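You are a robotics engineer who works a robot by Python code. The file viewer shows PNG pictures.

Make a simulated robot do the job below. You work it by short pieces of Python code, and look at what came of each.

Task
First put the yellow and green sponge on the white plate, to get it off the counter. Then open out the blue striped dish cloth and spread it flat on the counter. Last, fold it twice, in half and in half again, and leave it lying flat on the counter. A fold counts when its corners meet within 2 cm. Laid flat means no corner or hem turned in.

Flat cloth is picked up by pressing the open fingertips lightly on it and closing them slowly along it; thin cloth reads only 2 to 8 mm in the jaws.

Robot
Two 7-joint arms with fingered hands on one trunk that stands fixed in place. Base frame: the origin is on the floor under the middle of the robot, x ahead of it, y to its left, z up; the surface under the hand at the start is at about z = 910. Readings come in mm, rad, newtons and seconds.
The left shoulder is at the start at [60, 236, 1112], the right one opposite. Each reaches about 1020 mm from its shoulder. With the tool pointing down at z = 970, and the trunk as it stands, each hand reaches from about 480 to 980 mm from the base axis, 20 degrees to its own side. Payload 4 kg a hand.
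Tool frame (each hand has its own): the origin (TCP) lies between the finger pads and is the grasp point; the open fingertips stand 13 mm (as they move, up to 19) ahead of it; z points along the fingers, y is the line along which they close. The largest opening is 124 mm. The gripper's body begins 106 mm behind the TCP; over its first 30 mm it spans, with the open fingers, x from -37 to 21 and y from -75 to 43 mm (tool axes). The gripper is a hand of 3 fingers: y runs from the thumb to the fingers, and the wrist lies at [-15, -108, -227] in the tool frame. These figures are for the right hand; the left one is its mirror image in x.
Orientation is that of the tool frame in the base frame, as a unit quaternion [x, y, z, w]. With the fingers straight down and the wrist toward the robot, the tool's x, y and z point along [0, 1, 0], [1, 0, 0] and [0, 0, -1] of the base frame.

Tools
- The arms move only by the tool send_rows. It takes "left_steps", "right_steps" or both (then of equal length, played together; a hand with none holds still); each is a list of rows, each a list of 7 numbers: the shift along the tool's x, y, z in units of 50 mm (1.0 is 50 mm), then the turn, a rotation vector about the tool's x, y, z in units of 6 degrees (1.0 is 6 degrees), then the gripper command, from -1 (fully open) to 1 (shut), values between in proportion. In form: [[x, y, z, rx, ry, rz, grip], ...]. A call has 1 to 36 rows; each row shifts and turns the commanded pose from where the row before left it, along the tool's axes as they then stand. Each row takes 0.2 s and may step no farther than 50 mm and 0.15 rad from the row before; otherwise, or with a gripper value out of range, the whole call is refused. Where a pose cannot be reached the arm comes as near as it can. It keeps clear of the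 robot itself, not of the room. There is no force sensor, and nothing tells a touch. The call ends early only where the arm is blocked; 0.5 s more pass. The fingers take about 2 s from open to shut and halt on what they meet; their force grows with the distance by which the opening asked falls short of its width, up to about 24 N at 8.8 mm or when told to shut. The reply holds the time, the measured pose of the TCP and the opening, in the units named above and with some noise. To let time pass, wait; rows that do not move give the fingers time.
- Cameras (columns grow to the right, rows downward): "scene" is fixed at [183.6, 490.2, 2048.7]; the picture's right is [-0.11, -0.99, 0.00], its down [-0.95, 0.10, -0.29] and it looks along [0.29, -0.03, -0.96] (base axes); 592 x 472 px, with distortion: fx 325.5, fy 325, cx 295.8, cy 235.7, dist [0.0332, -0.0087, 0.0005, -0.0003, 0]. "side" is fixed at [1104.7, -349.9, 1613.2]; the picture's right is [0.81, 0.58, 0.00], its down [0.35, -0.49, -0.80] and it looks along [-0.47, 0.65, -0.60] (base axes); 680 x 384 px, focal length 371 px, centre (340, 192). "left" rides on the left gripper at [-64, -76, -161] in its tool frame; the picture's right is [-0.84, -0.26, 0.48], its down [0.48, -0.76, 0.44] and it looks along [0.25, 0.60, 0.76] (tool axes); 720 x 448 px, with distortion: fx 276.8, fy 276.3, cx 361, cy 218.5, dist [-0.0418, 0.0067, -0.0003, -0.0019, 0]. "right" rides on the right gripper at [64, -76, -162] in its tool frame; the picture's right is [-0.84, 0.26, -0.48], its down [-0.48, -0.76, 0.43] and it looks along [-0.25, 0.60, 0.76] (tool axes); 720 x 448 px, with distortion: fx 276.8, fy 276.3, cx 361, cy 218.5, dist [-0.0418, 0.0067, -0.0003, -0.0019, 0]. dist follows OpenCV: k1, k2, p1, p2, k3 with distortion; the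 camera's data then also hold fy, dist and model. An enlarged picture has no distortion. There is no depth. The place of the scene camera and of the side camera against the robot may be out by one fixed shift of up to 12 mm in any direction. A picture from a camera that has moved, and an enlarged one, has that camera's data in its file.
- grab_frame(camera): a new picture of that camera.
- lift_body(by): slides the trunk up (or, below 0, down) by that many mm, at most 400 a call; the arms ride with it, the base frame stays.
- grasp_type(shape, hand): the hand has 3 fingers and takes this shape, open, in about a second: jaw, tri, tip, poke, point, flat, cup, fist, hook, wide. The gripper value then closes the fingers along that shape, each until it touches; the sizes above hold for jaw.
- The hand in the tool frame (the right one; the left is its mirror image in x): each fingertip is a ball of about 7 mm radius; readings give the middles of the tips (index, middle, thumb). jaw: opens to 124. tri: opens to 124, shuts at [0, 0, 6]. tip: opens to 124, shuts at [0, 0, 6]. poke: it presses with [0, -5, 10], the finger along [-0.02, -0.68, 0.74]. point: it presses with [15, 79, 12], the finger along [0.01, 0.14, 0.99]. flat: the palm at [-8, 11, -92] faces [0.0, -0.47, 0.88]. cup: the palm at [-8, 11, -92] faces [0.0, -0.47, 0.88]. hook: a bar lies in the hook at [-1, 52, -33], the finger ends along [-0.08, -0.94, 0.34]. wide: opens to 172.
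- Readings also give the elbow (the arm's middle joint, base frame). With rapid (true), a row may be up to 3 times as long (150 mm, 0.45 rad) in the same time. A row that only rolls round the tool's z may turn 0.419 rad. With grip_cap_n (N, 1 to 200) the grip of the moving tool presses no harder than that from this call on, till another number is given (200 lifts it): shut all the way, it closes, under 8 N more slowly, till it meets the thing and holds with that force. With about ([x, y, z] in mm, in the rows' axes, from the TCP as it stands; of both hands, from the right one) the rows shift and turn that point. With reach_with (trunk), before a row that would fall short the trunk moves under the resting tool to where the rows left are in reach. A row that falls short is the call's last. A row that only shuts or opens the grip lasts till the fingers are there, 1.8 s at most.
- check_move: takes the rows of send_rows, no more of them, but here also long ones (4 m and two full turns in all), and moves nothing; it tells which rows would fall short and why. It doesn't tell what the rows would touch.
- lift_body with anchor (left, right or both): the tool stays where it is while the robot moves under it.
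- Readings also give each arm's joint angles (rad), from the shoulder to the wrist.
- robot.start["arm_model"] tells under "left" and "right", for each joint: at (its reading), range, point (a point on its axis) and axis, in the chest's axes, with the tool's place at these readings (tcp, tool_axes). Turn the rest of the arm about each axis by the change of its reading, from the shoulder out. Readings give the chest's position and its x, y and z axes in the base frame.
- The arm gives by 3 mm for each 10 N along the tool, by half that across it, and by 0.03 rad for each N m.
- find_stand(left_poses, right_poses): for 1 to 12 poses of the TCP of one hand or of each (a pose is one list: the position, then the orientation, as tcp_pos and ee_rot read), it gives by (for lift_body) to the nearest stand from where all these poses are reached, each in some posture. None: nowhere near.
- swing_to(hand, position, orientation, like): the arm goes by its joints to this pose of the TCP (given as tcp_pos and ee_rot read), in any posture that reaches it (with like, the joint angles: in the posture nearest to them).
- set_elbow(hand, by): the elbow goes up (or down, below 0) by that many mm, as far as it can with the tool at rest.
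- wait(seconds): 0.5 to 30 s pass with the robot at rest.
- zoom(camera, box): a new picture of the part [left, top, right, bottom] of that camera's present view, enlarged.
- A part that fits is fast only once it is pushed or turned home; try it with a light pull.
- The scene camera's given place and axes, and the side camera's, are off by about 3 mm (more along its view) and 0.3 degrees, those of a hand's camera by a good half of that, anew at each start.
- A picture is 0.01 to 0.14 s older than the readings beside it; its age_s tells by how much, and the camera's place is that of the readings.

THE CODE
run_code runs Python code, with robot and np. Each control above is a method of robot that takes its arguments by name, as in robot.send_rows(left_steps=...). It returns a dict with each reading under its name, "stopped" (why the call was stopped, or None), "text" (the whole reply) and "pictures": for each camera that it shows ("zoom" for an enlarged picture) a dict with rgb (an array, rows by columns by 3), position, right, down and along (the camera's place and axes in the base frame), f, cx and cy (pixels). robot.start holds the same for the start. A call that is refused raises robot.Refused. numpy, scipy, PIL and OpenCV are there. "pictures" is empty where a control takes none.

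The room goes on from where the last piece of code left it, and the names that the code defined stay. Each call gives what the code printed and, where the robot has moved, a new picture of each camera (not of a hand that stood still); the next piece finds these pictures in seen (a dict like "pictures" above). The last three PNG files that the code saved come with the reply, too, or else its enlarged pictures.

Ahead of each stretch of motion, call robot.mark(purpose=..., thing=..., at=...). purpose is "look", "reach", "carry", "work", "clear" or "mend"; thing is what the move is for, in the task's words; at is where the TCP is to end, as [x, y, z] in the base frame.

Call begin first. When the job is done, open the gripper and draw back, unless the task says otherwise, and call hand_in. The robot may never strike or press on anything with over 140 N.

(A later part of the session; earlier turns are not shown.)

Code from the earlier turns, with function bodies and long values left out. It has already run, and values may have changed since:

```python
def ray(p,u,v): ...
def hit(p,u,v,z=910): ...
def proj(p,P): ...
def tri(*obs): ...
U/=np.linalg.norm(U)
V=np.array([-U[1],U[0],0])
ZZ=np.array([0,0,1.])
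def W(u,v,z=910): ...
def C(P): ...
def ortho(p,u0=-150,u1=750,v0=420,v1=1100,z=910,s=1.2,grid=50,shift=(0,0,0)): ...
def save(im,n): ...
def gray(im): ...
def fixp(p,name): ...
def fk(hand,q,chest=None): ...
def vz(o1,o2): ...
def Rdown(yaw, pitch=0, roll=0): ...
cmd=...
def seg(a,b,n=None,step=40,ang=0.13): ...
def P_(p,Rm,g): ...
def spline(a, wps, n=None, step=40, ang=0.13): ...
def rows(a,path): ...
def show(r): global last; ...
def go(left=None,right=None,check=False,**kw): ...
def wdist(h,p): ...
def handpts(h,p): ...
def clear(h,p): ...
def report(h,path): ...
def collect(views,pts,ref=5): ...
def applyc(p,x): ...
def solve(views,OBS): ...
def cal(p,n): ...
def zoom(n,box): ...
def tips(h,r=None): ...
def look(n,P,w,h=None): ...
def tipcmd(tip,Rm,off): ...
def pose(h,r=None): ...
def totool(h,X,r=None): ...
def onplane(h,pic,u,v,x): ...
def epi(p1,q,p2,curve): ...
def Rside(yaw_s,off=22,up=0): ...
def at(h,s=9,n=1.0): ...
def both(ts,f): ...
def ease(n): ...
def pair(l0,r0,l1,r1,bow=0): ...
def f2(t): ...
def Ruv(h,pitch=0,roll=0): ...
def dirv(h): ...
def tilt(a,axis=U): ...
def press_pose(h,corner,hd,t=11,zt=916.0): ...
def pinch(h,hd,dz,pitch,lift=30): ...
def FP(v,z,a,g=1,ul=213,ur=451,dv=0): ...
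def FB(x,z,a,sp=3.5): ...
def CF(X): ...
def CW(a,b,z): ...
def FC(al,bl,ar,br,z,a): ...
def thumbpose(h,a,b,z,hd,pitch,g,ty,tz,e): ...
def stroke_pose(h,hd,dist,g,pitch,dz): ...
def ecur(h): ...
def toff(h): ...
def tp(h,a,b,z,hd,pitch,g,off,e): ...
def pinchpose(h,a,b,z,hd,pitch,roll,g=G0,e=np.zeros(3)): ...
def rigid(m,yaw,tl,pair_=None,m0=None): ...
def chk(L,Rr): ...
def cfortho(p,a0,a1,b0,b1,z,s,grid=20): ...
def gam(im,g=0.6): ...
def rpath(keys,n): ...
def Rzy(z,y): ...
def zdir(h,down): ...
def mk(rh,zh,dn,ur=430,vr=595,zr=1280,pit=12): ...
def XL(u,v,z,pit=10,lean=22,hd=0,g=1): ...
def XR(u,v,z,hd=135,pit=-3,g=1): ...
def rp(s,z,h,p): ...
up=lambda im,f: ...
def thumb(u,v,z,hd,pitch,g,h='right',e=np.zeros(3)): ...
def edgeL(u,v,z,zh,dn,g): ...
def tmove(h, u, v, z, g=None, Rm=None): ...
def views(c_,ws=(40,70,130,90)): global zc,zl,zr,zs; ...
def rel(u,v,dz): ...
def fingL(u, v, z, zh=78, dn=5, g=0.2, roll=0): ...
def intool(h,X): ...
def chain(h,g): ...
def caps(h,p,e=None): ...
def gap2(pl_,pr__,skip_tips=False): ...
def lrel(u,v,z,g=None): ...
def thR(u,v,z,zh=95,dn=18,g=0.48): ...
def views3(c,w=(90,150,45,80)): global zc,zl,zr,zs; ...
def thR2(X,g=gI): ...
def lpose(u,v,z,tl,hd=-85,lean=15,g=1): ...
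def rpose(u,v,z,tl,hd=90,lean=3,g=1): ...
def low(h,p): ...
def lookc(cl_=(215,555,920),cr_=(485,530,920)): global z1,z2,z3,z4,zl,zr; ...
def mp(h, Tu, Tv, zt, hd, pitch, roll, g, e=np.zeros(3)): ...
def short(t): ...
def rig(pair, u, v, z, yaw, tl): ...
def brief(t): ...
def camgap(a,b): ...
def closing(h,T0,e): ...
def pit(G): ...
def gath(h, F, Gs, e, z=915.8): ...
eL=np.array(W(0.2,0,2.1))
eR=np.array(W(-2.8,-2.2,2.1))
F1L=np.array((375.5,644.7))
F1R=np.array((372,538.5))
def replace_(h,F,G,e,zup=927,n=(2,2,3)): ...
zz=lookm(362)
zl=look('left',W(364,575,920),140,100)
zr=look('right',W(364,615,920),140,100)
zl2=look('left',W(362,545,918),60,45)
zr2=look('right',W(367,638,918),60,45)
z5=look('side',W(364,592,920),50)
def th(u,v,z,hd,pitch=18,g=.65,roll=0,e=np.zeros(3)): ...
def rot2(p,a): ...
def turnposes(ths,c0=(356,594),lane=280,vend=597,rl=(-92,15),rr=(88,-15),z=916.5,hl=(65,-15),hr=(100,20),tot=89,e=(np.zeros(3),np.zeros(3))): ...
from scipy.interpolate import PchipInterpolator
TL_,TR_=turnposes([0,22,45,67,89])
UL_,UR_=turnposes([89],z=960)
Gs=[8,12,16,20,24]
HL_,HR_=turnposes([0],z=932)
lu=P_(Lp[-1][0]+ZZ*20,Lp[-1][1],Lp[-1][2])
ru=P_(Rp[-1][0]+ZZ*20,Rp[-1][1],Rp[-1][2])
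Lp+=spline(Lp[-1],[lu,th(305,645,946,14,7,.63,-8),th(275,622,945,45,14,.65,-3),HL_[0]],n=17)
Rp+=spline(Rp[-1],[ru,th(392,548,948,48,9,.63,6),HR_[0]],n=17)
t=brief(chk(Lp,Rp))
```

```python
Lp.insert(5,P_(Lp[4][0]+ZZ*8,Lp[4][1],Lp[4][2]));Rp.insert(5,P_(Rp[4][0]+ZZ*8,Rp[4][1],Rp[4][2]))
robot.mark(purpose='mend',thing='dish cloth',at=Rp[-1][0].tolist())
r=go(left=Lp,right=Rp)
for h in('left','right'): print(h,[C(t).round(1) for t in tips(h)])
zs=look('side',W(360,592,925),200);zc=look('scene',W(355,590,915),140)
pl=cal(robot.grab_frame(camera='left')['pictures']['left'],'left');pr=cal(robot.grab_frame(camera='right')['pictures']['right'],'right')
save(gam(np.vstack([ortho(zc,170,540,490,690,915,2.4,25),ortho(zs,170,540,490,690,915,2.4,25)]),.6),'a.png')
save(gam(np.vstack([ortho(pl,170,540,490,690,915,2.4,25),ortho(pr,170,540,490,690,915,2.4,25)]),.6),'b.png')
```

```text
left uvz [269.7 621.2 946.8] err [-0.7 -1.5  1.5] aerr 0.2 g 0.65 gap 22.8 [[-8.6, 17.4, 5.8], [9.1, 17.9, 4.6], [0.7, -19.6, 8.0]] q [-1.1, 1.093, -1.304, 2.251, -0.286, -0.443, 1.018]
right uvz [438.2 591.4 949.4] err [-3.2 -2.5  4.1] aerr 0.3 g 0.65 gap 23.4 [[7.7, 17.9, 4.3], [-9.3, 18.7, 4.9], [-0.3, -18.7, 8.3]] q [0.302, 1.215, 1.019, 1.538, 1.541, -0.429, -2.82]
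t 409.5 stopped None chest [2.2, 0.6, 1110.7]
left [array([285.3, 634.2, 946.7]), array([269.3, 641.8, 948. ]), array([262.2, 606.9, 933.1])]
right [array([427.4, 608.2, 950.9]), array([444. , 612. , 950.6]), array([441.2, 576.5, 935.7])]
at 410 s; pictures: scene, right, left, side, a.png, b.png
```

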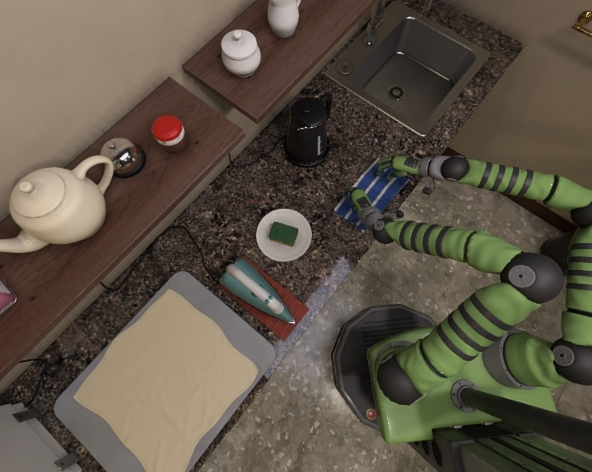

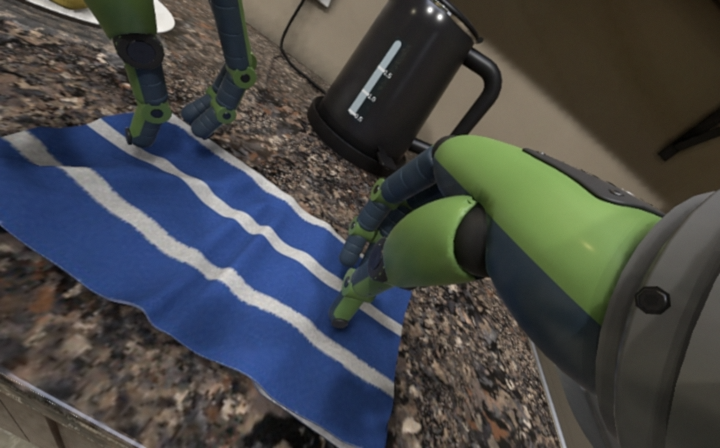

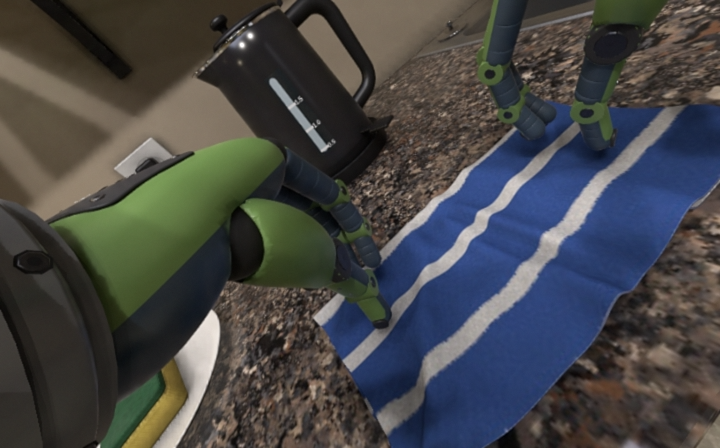

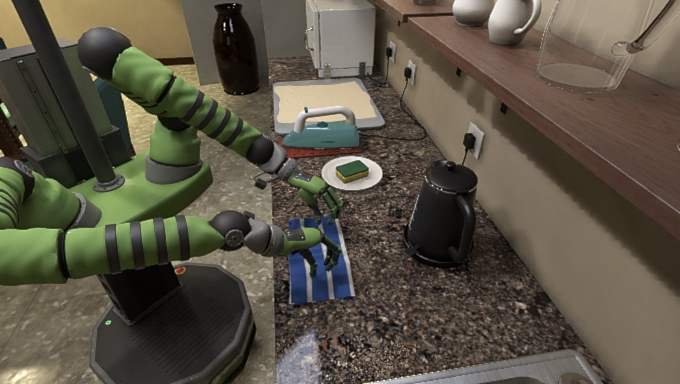

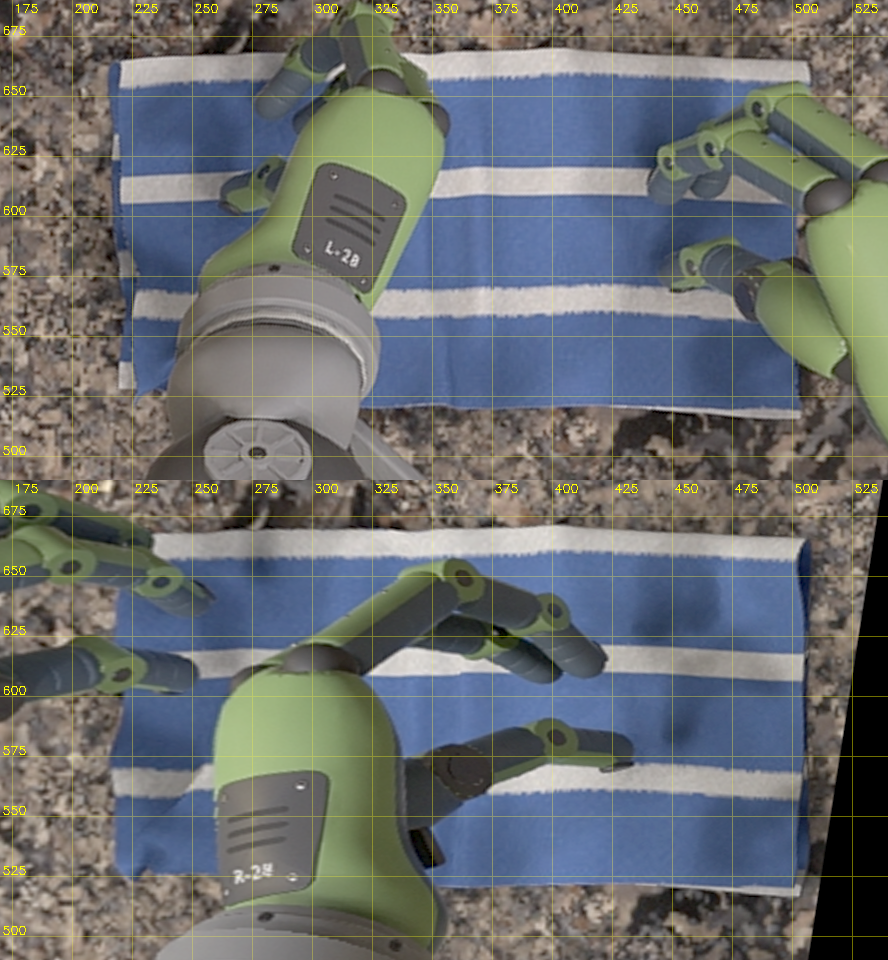

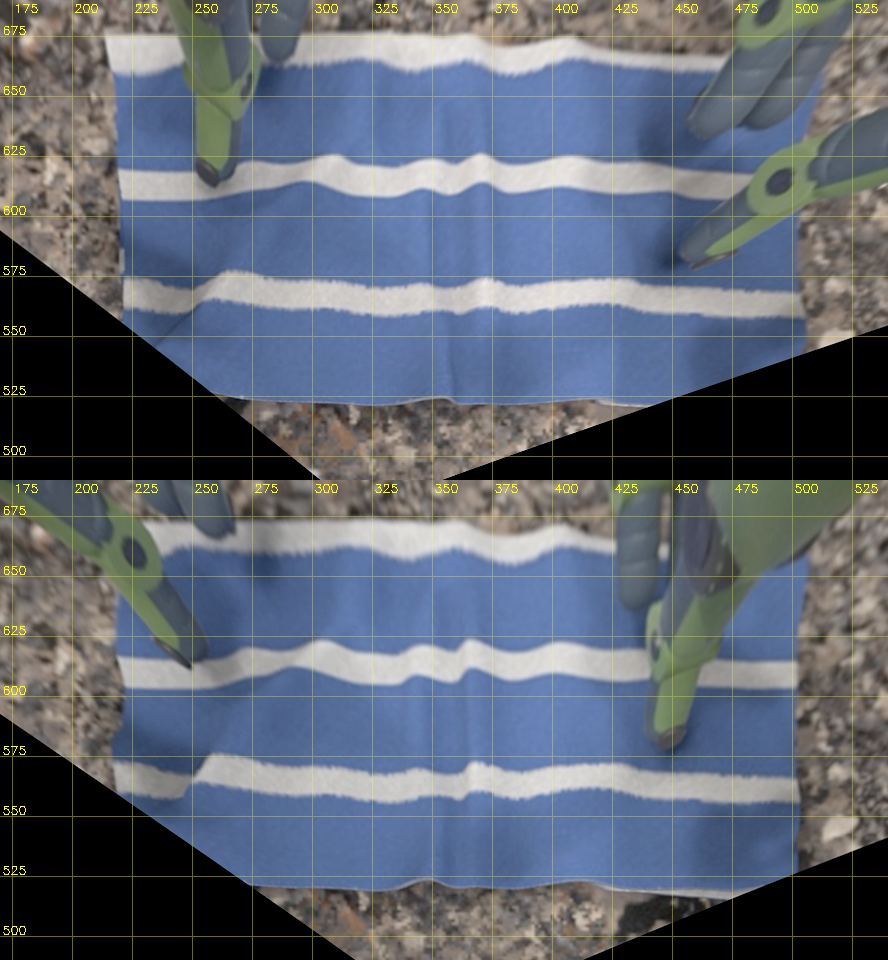

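```python
e0=(W(-0.7,-1.2,1.8),W(-3.0,-2.3,3.4))
Z0=916.2
Lp=seg(cmd['left'],th(264,609,Z0,65,e=e0[0]),4);Rp=seg(cmd['right'],th(444,579,Z0,100,e=e0[1]),4)
Lp+=[Lp[-1]];Rp+=[Rp[-1]]
Lp+=seg(Lp[-1],th(256.5,610,Z0,65,e=e0[0]),4);Rp+=seg(Rp[-1],th(450,578,Z0,100,e=e0[1]),4)
kw=dict(c0=(360,594),vend=598,rl=(-103.5,16),rr=(90,-16),z=Z0,e=e0)
TL_,TR_=turnposes(list(89*ease(26)),**kw)
t=brief(chk(Lp+TL_,Rp+TR_));print(t)
if t=='OK':
    robot.mark(purpose='work',thing='dish cloth',at=Rp[-1][0].tolist())
    r=go(left=Lp,right=Rp)
    for h in('left','right'): print(h,[C(t).round(1) for t in tips(h)])
    zs=look('side',W(360,592,925),200);zc=look('scene',W(355,590,915),140)
    pl=cal(robot.grab_frame(camera='left')['pictures']['left'],'left');pr=cal(robot.grab_frame(camera='right')['pictures']['right'],'right')
    save(gam(np.vstack([ortho(zc,170,540,490,690,915,2.4,25),ortho(zs,170,540,490,690,915,2.4,25)]),.6),'a.png')
```

```text
OK
left uvz [264.4 624.1 930.9] err [ 0.8 -0.8  3.2] aerr 0.3 g 0.65 gap 22.5 [[-8.6, 17.4, 5.8], [9.1, 17.9, 4.6], [0.3, -18.3, 7.8]] q [-1.072, 1.143, -1.293, 2.258, -0.288, -0.496, 1.054]
right uvz [447.1 593.8 930.7] err [-3.3 -1.5  4.6] aerr 0.4 g 0.65 gap 22.4 [[7.7, 17.9, 4.3], [-9.3, 18.7, 4.9], [-0.7, -19.1, 7.7]] q [0.307, 1.246, 1.004, 1.511, 1.541, -0.41, -2.85]
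t 411.9 stopped None chest [3.0, -1.3, 1111.7]
left [array([280. , 637.1, 930.8]), array([264. , 644.7, 932. ]), array([257.8, 610.7, 917.8])]
right [array([436.4, 610.5, 932.2]), array([452.9, 614.4, 932. ]), array([450.5, 578.4, 917.4])]
at 412 s; pictures: scene, right, left, side, a.png
```

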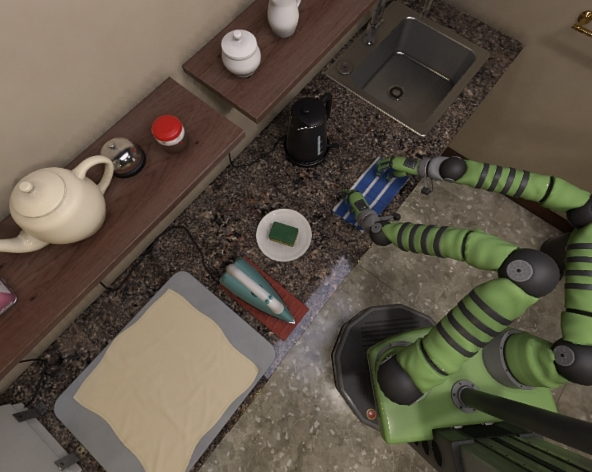

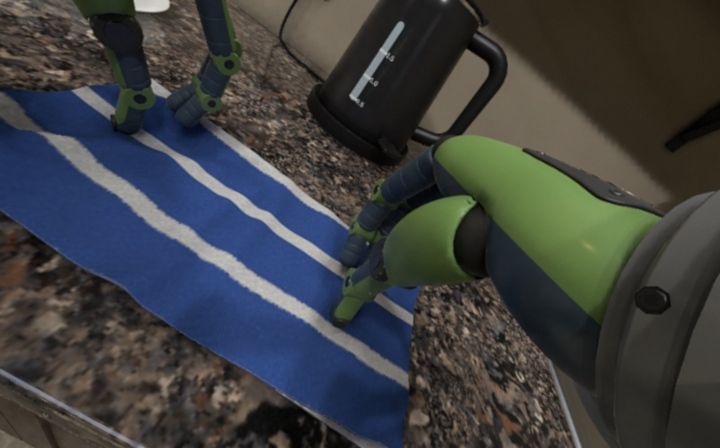

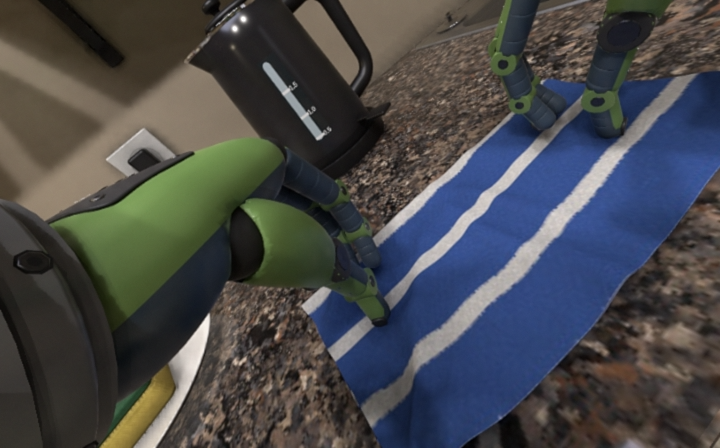

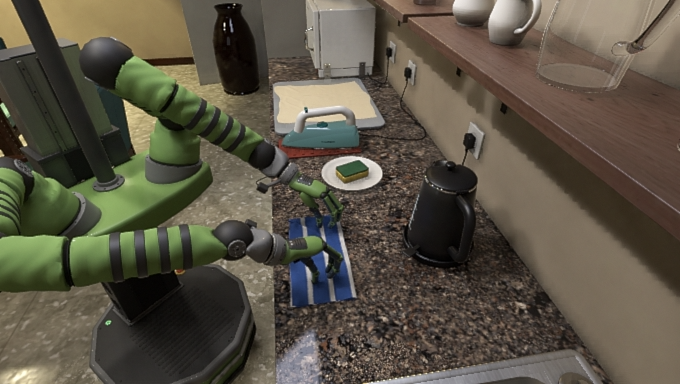

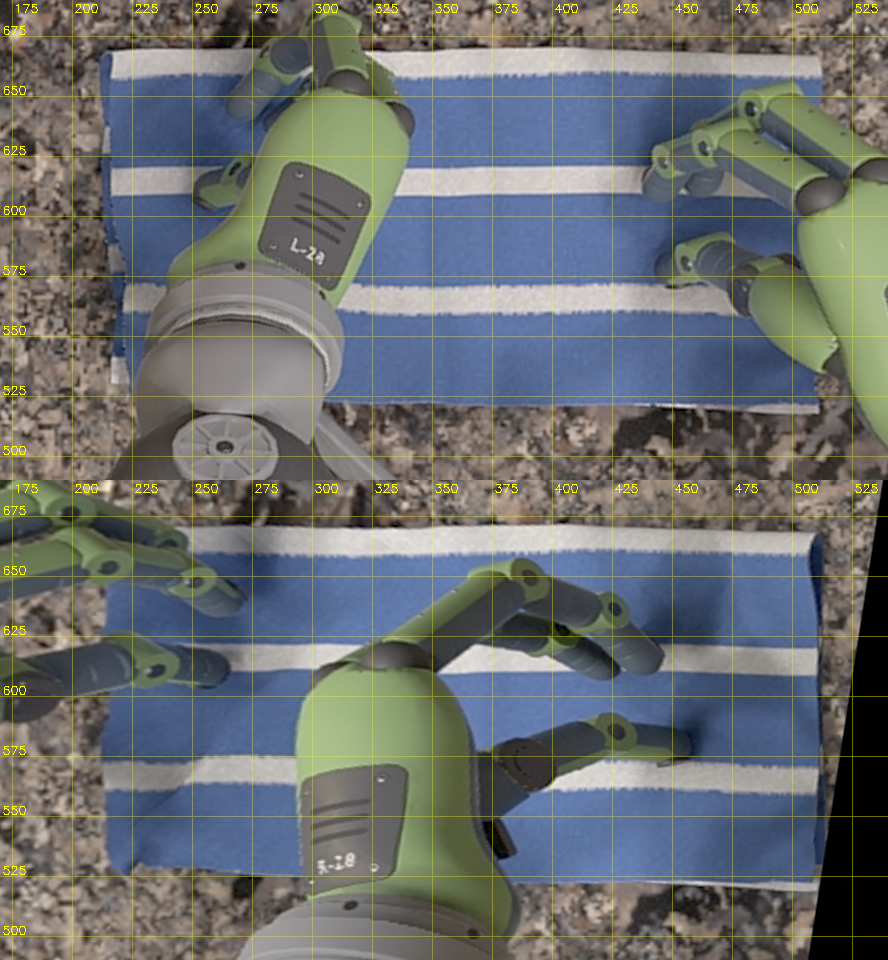

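```python
def turnposes(ths,c0=(360,594),lane=280,vend=598,rl=(-103.5,16),rr=(90,-16),z=915.3,hl=(65,-15),hr=(100,20),tot=90,e=e0):
    L=[];Rr=[]
    for t in ths:
        s=t/tot;cu=c0[0]+(lane-c0[0])*s;cv=float(PchipInterpolator([0,.35,.66,1],[c0[1],609,616,vend])(s))
        k=1+0.012*min(1,s*1.5)
        a=np.array([cu,cv])+rot2(rl,-t)*k;b=np.array([cu,cv])+rot2(rr,-t)*k
        L.append(th(*a,z,hl[0]+(hl[1]-hl[0])*s,e=e[0]));Rr.append(th(*b,z,hr[0]+(hr[1]-hr[0])*s,e=e[1]))
    return L,Rr
TL_,TR_=turnposes(list(36*ease(11)))
t=brief(chk(TL_,TR_));print(t)
if t=='OK':
    robot.mark(purpose='work',thing='dish cloth',at=turnposes([90])[1][0][0].tolist())
    r=go(left=TL_,right=TR_)
    for h in('left','right'): print(h,[C(t).round(1) for t in tips(h)])
    def plan(u0=130,u1=540,v0=420,v1=790,s=1.8):
        global zs,zc,pl,pr
        c=W((u0+u1)/2,(v0+v1)/2,915)
        zs=look('side',c,280);zc=look('scene',c,160)
        pl=cal(robot.grab_frame(camera='left')['pictures']['left'],'left');pr=cal(robot.grab_frame(camera='right')['pictures']['right'],'right')
        save(gam(np.hstack([ortho(zc,u0,u1,v0,v1,915,s,50),ortho(zs,u0,u1,v0,v1,915,s,50)]),.6),'a.png')
        save(gam(np.hstack([ortho(pl,u0,u1,v0,v1,915,s,50),ortho(pr,u0,u1,v0,v1,915,s,50)]),.6),'b.png')
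    plan()
```

```text
OK
left uvz [266.1 691.6 931.2] err [-0.5 -2.7  4.4] aerr 0.2 g 0.65 gap 23.2 [[-8.6, 17.4, 5.8], [9.1, 17.9, 4.6], [0.0, -20.0, 8.3]] q [-0.674, 0.963, -1.229, 2.053, -0.883, -0.911, 0.913]
right uvz [397.9 558.1 930.5] err [-2.6 -2.4  5.3] aerr 0.2 g 0.65 gap 21.5 [[7.7, 17.9, 4.3], [-9.3, 18.7, 4.9], [-0.5, -16.9, 8.2]] q [0.257, 1.272, 1.068, 1.831, 0.74, -1.047, -1.695]
t 414.7 stopped None chest [2.4, -0.5, 1111.1]
left [array([286.1, 694.4, 931.1]), array([276.5, 709.3, 932.4]), array([252.3, 682.6, 917.1])]
right [array([397.7, 578. , 931.9]), array([413.8, 572.5, 931.7]), array([393.3, 545.4, 917.5])]
at 415 s; pictures: scene, right, left, side, a.png, b.png
```

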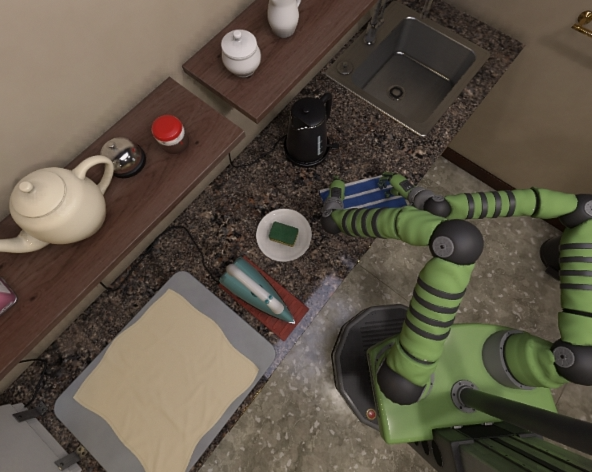

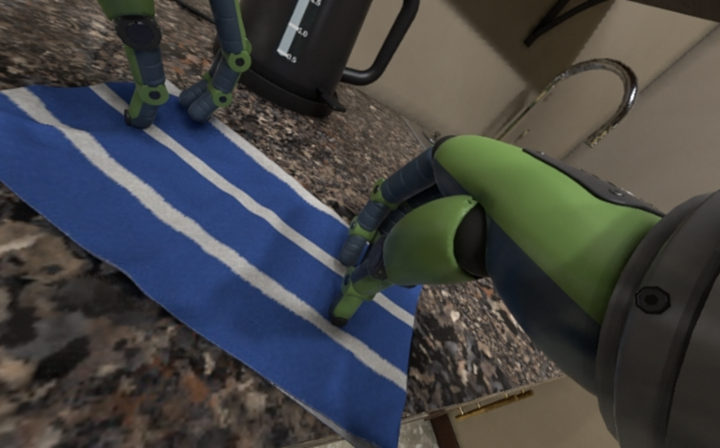

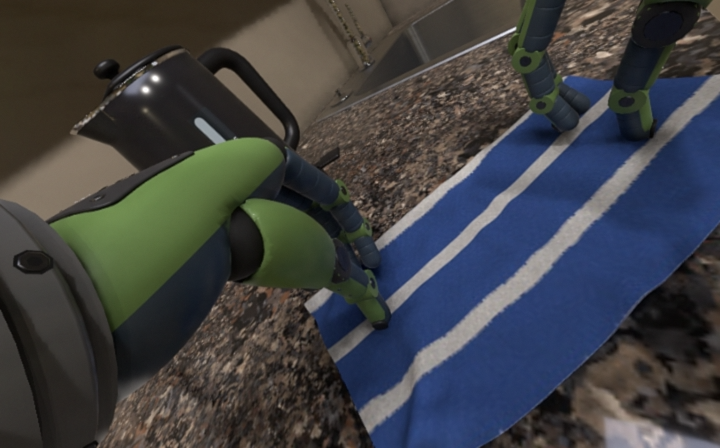

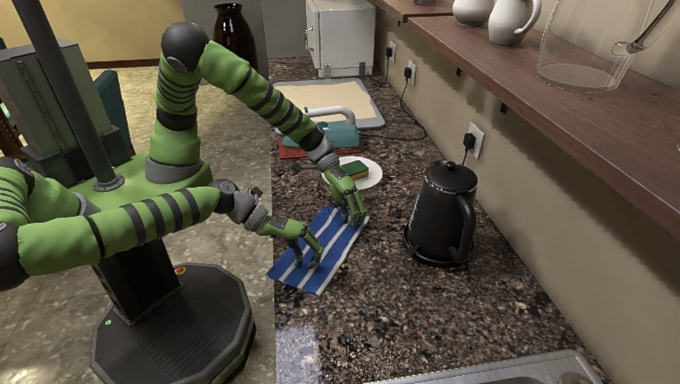

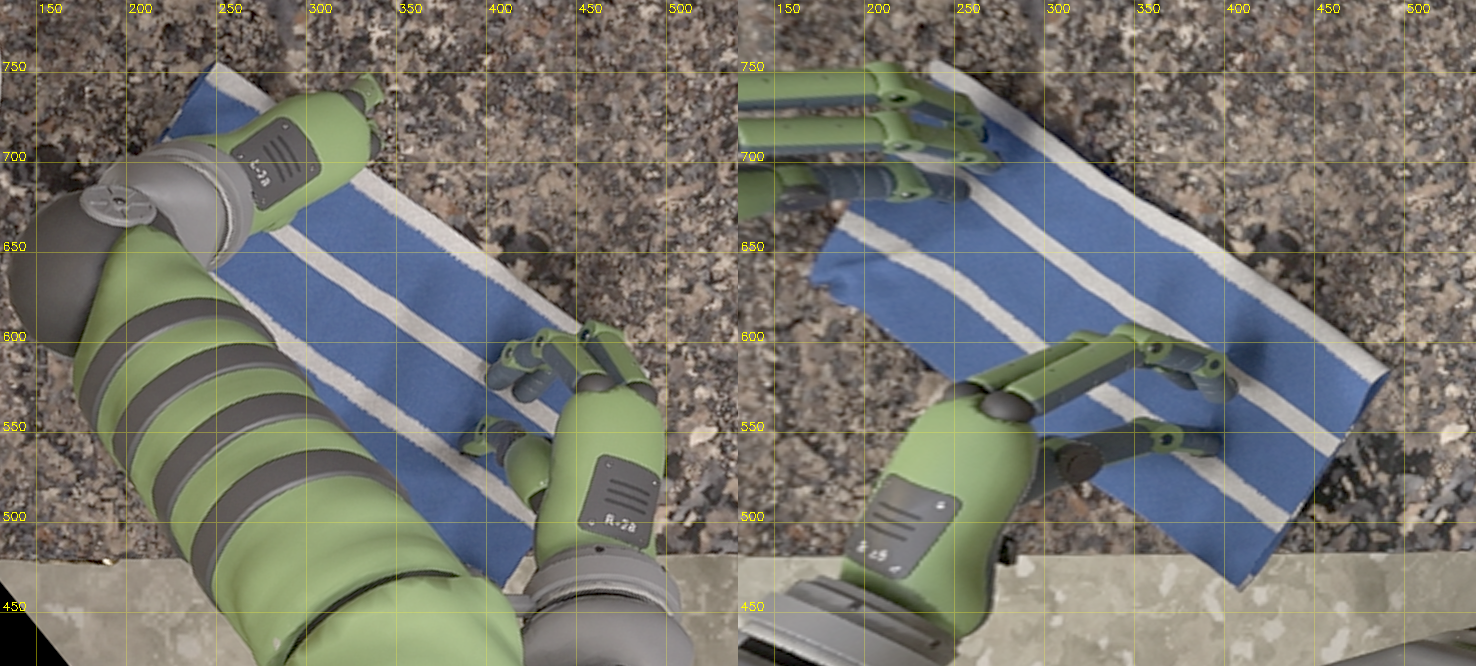

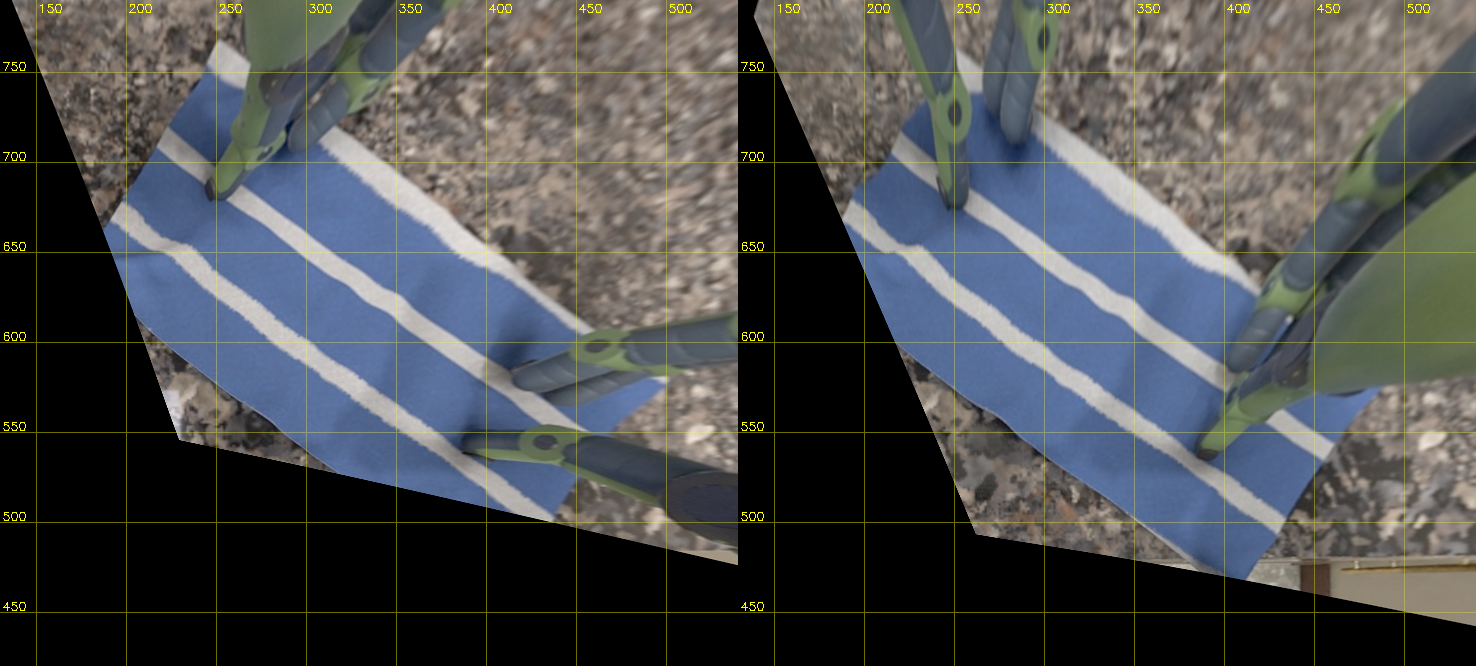

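```python
TL_,TR_=turnposes(list(36+54*ease(16)))
t=brief(chk(TL_,TR_));print(t)
if t=='OK':
    r=go(left=TL_,right=TR_)
    for h in('left','right'): print(h,[C(t).round(1) for t in tips(h)])
    plan(120,450,420,790,2)
    z1=look('side',W(280,462,905),130);save(gam(up(z1['rgb'],1.5),.6),'c.png')
```

```text
OK
left uvz [310.  700.4 930.9] err [-1.5  0.4  4.1] aerr 0.2 g 0.65 gap 22.0 [[-8.6, 17.4, 5.8], [9.1, 17.9, 4.6], [0.5, -17.9, 7.6]] q [-0.346, 1.054, -1.112, 1.517, -1.492, -1.419, 0.887]
right uvz [278.  513.7 930.8] err [-3.  -0.7  5.6] aerr 0.5 g 0.65 gap 22.4 [[7.7, 17.9, 4.3], [-9.3, 18.7, 4.9], [-0.9, -18.4, 8.0]] q [-0.248, 1.36, 0.946, 1.702, 1.068, -1.885, -0.918]
t 418.4 stopped None chest [3.0, 0.8, 1112.8]
left [array([325.5, 687.4, 930.7]), array([330.2, 704.5, 932.1]), array([296. , 704.7, 918.1])]
right [array([292.6, 527.2, 932.4]), array([299.3, 511.6, 931.9]), array([264.2, 507.8, 917.4])]
at 419 s; pictures: scene, right, left, side, a.png, b.png, c.png
```

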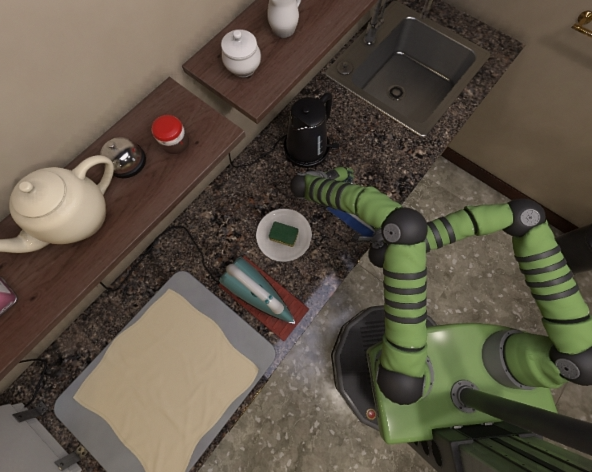

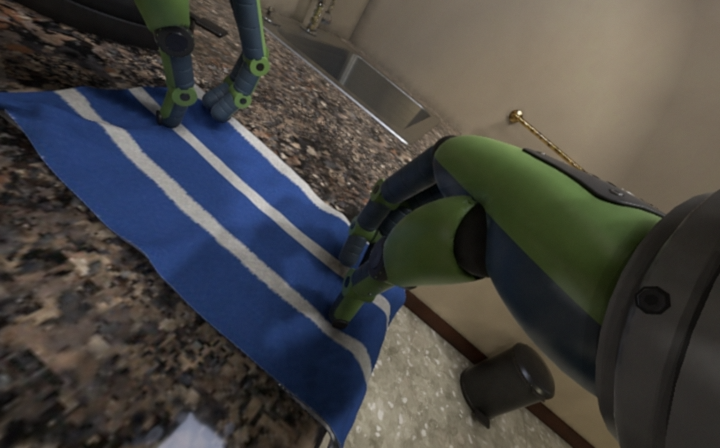

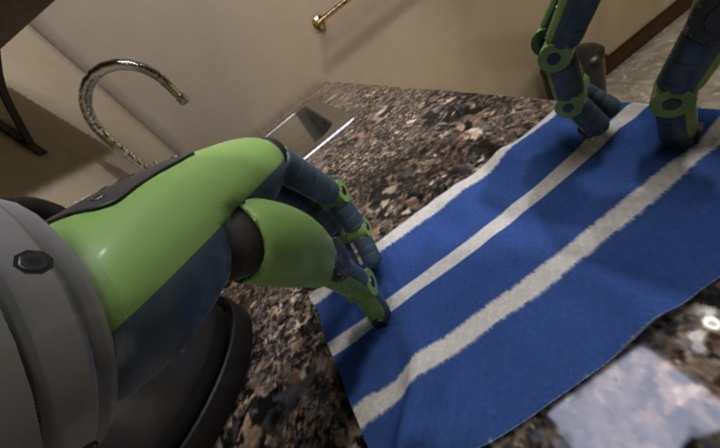

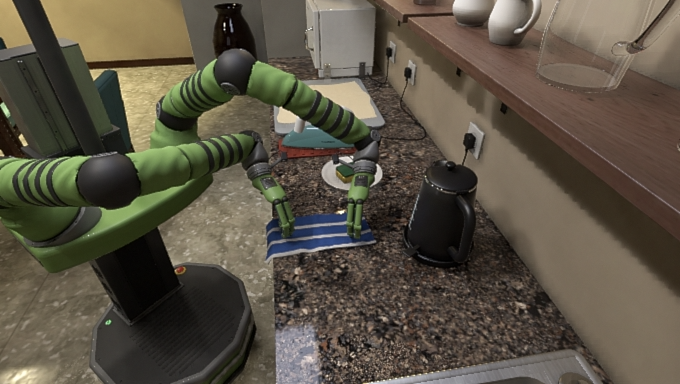

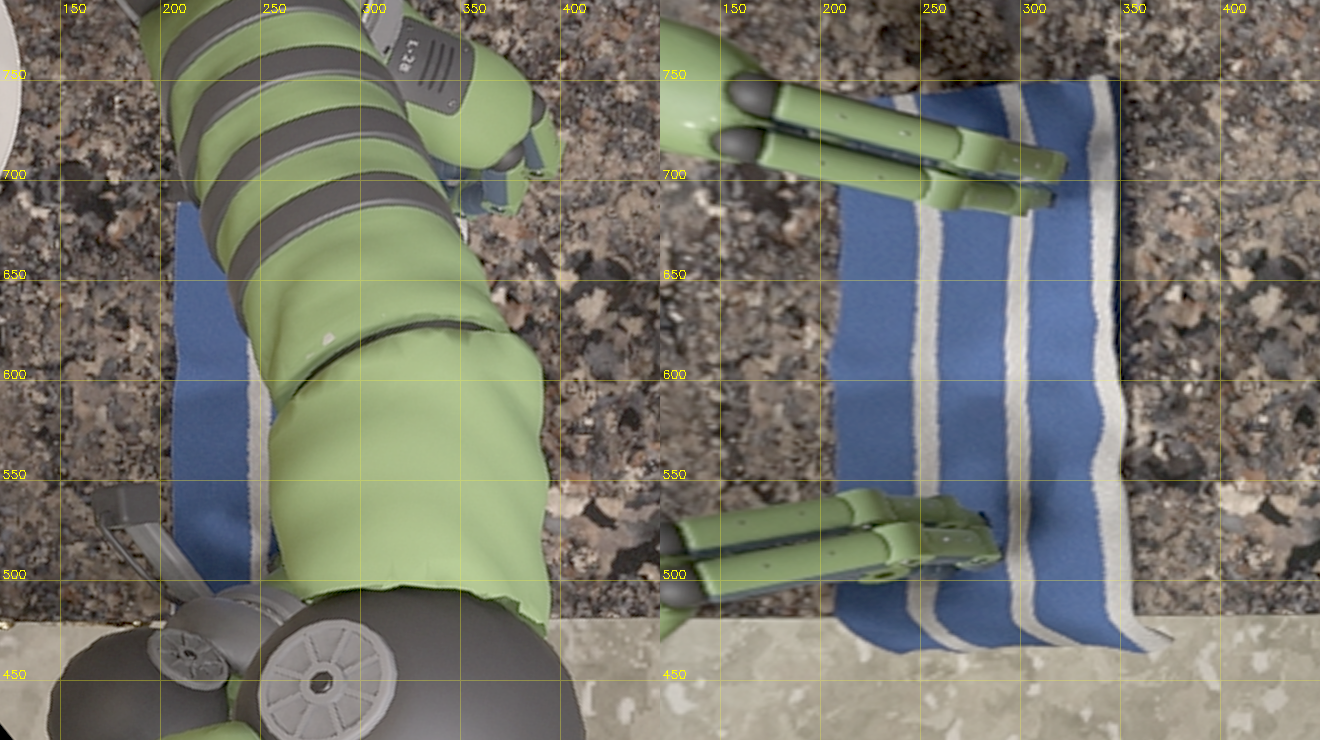

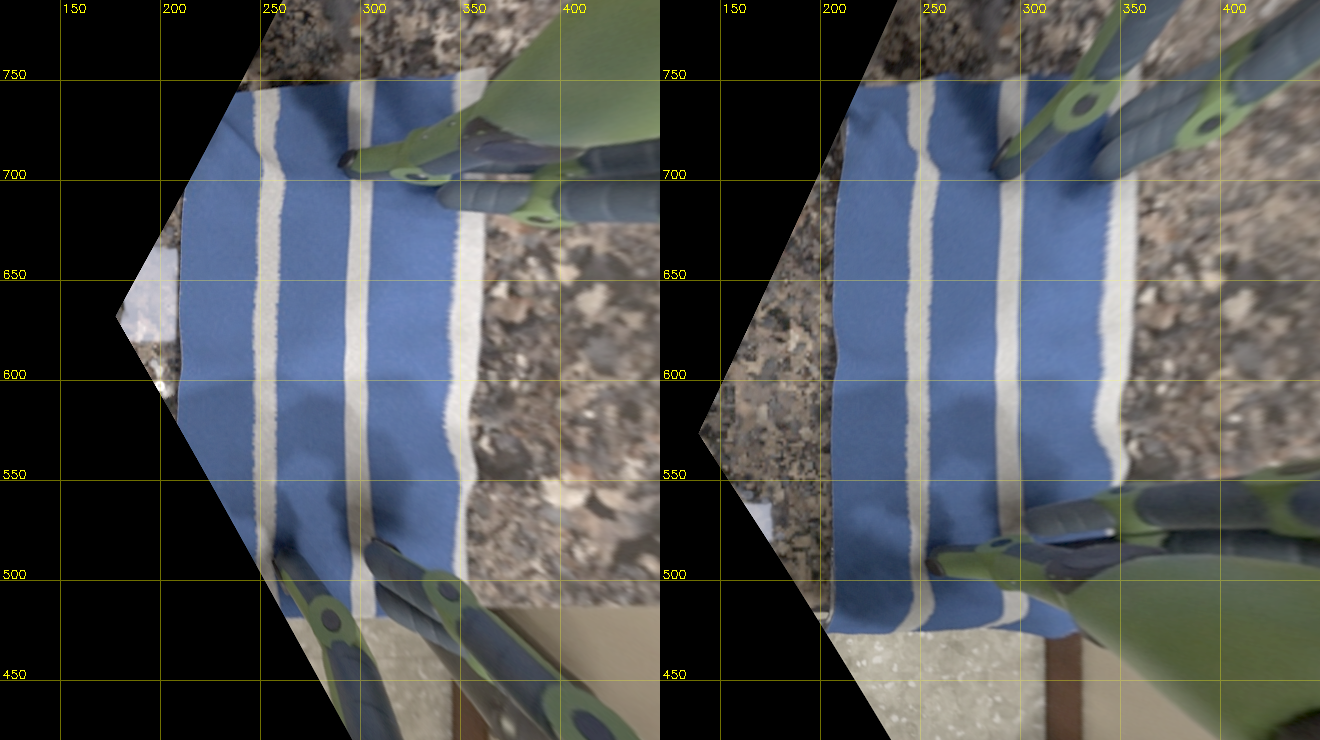

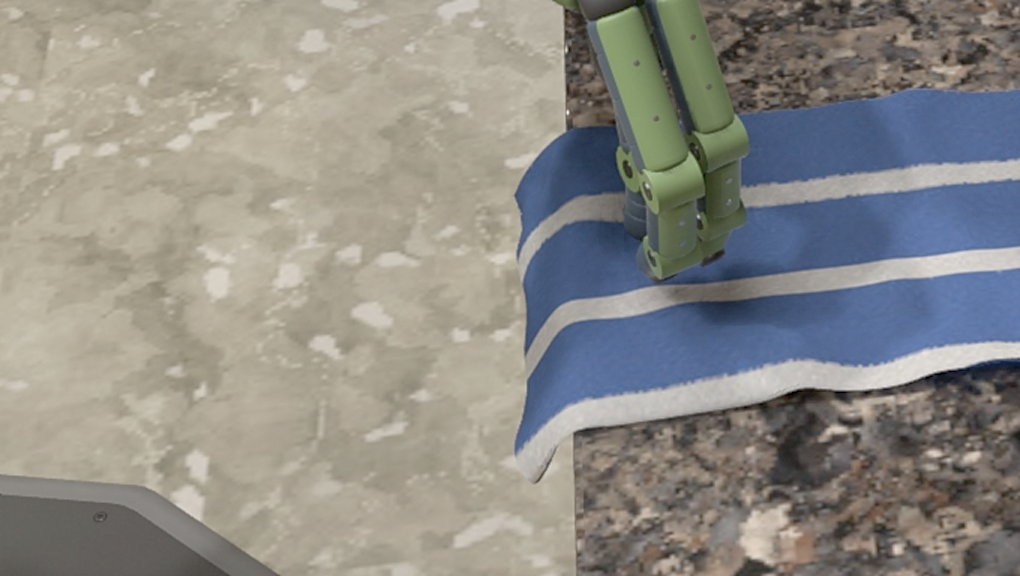

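```python
zr=look('right',W(215,468,900),200,150)
save(gam(zr['rgb'],.55),'a.png')
z2=look('side',W(215,468,900),50);z3=look('side',W(350,468,900),50)
save(gam(np.hstack([z2['rgb'],z3['rgb']]),.6),'b.png')
def onu(p,x,y,u):
    o,d=ray(p,x,y);return o+d*(u-o@U)/(d@U)
print('O',C(onu(z1,514/1.5,197/1.5,207)),'F top',C(onu(z1,515/1.5,455/1.5,346)),'F low',C(onu(z1,537/1.5,482/1.5,353)),'stripe',C(onu(z1,519/1.5,272/1.5,250)),C(onu(z1,527/1.5,372/1.5,296)))
print('edge',C(hit(z1,575/1.5,500/1.5,910)),C(hit(z1,566/1.5,60/1.5,910)))
```

```text
O [207.  459.4 884.6] F top [346.  461.8 895.5] F low [353.  468.1 889.1] stripe [250.  461.7 887. ] [296.  464.1 882.9]
edge [382.  482.4 910. ] [161.7 481.5 910. ]
at 419 s; pictures: a.png, b.png
```

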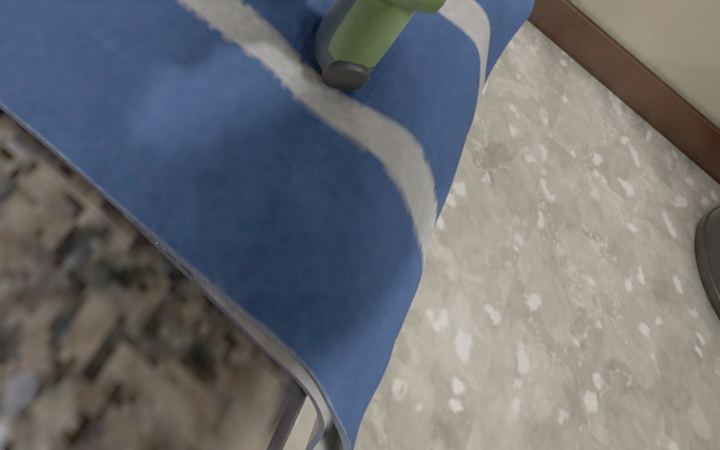

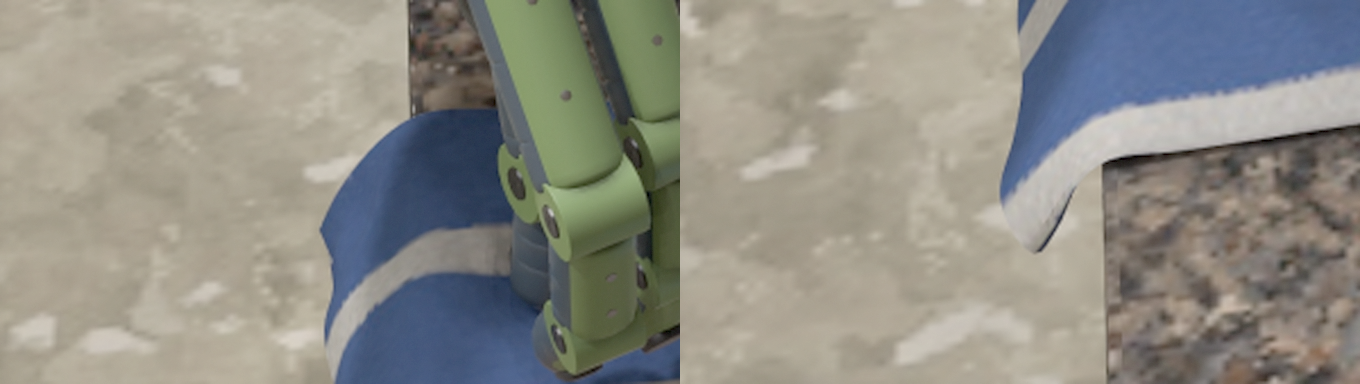

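```python
Lp=seg(cmd['left'],P_(cmd['left'][0]+V*9,cmd['left'][1],.65),3);Rp=seg(cmd['right'],P_(cmd['right'][0]+V*9,cmd['right'][1],.65),3)
robot.mark(purpose='work',thing='dish cloth',at=Rp[-1][0].tolist())
r=go(left=Lp,right=Rp)
for h in('left','right'): print(h,[C(t).round(1) for t in tips(h)])
zr=look('right',W(215,468,900),200,150)
save(gam(zr['rgb'],.55),'a.png')
z2=look('side',W(215,468,900),50);z3=look('side',W(350,468,900),50)
save(gam(np.hstack([z2['rgb'],z3['rgb']]),.6),'b.png')
z1=look('side',W(280,462,905),130);save(gam(up(z1['rgb'],1.5),.6),'c.png')
```

```text
left uvz [309.9 707.8 930.7] err [-1.6 -1.3  3.9] aerr 0.1 g 0.65 gap 21.5 [[-8.6, 17.4, 5.8], [9.1, 17.9, 4.6], [-0.5, -17.7, 8.1]] q [-0.328, 1.059, -1.11, 1.487, -1.497, -1.426, 0.904]
right uvz [276.8 520.3 930.9] err [-4.3 -3.1  5.7] aerr 0.2 g 0.65 gap 25.1 [[7.7, 17.9, 4.3], [-9.3, 18.7, 4.9], [-1.1, -21.3, 8.3]] q [-0.307, 1.307, 0.862, 1.667, 1.147, -1.805, -0.904]
t 419.8 stopped None chest [2.1, 0.3, 1110.7]
left [array([325.4, 694.7, 930.5]), array([330.1, 711.8, 931.9]), array([296. , 711. , 917.5])]
right [array([291.4, 533.8, 932.3]), array([298.1, 518.2, 932. ]), array([260.5, 513.2, 916.5])]
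at 420 s; pictures: scene, right, left, side, a.png, b.png, c.png
```

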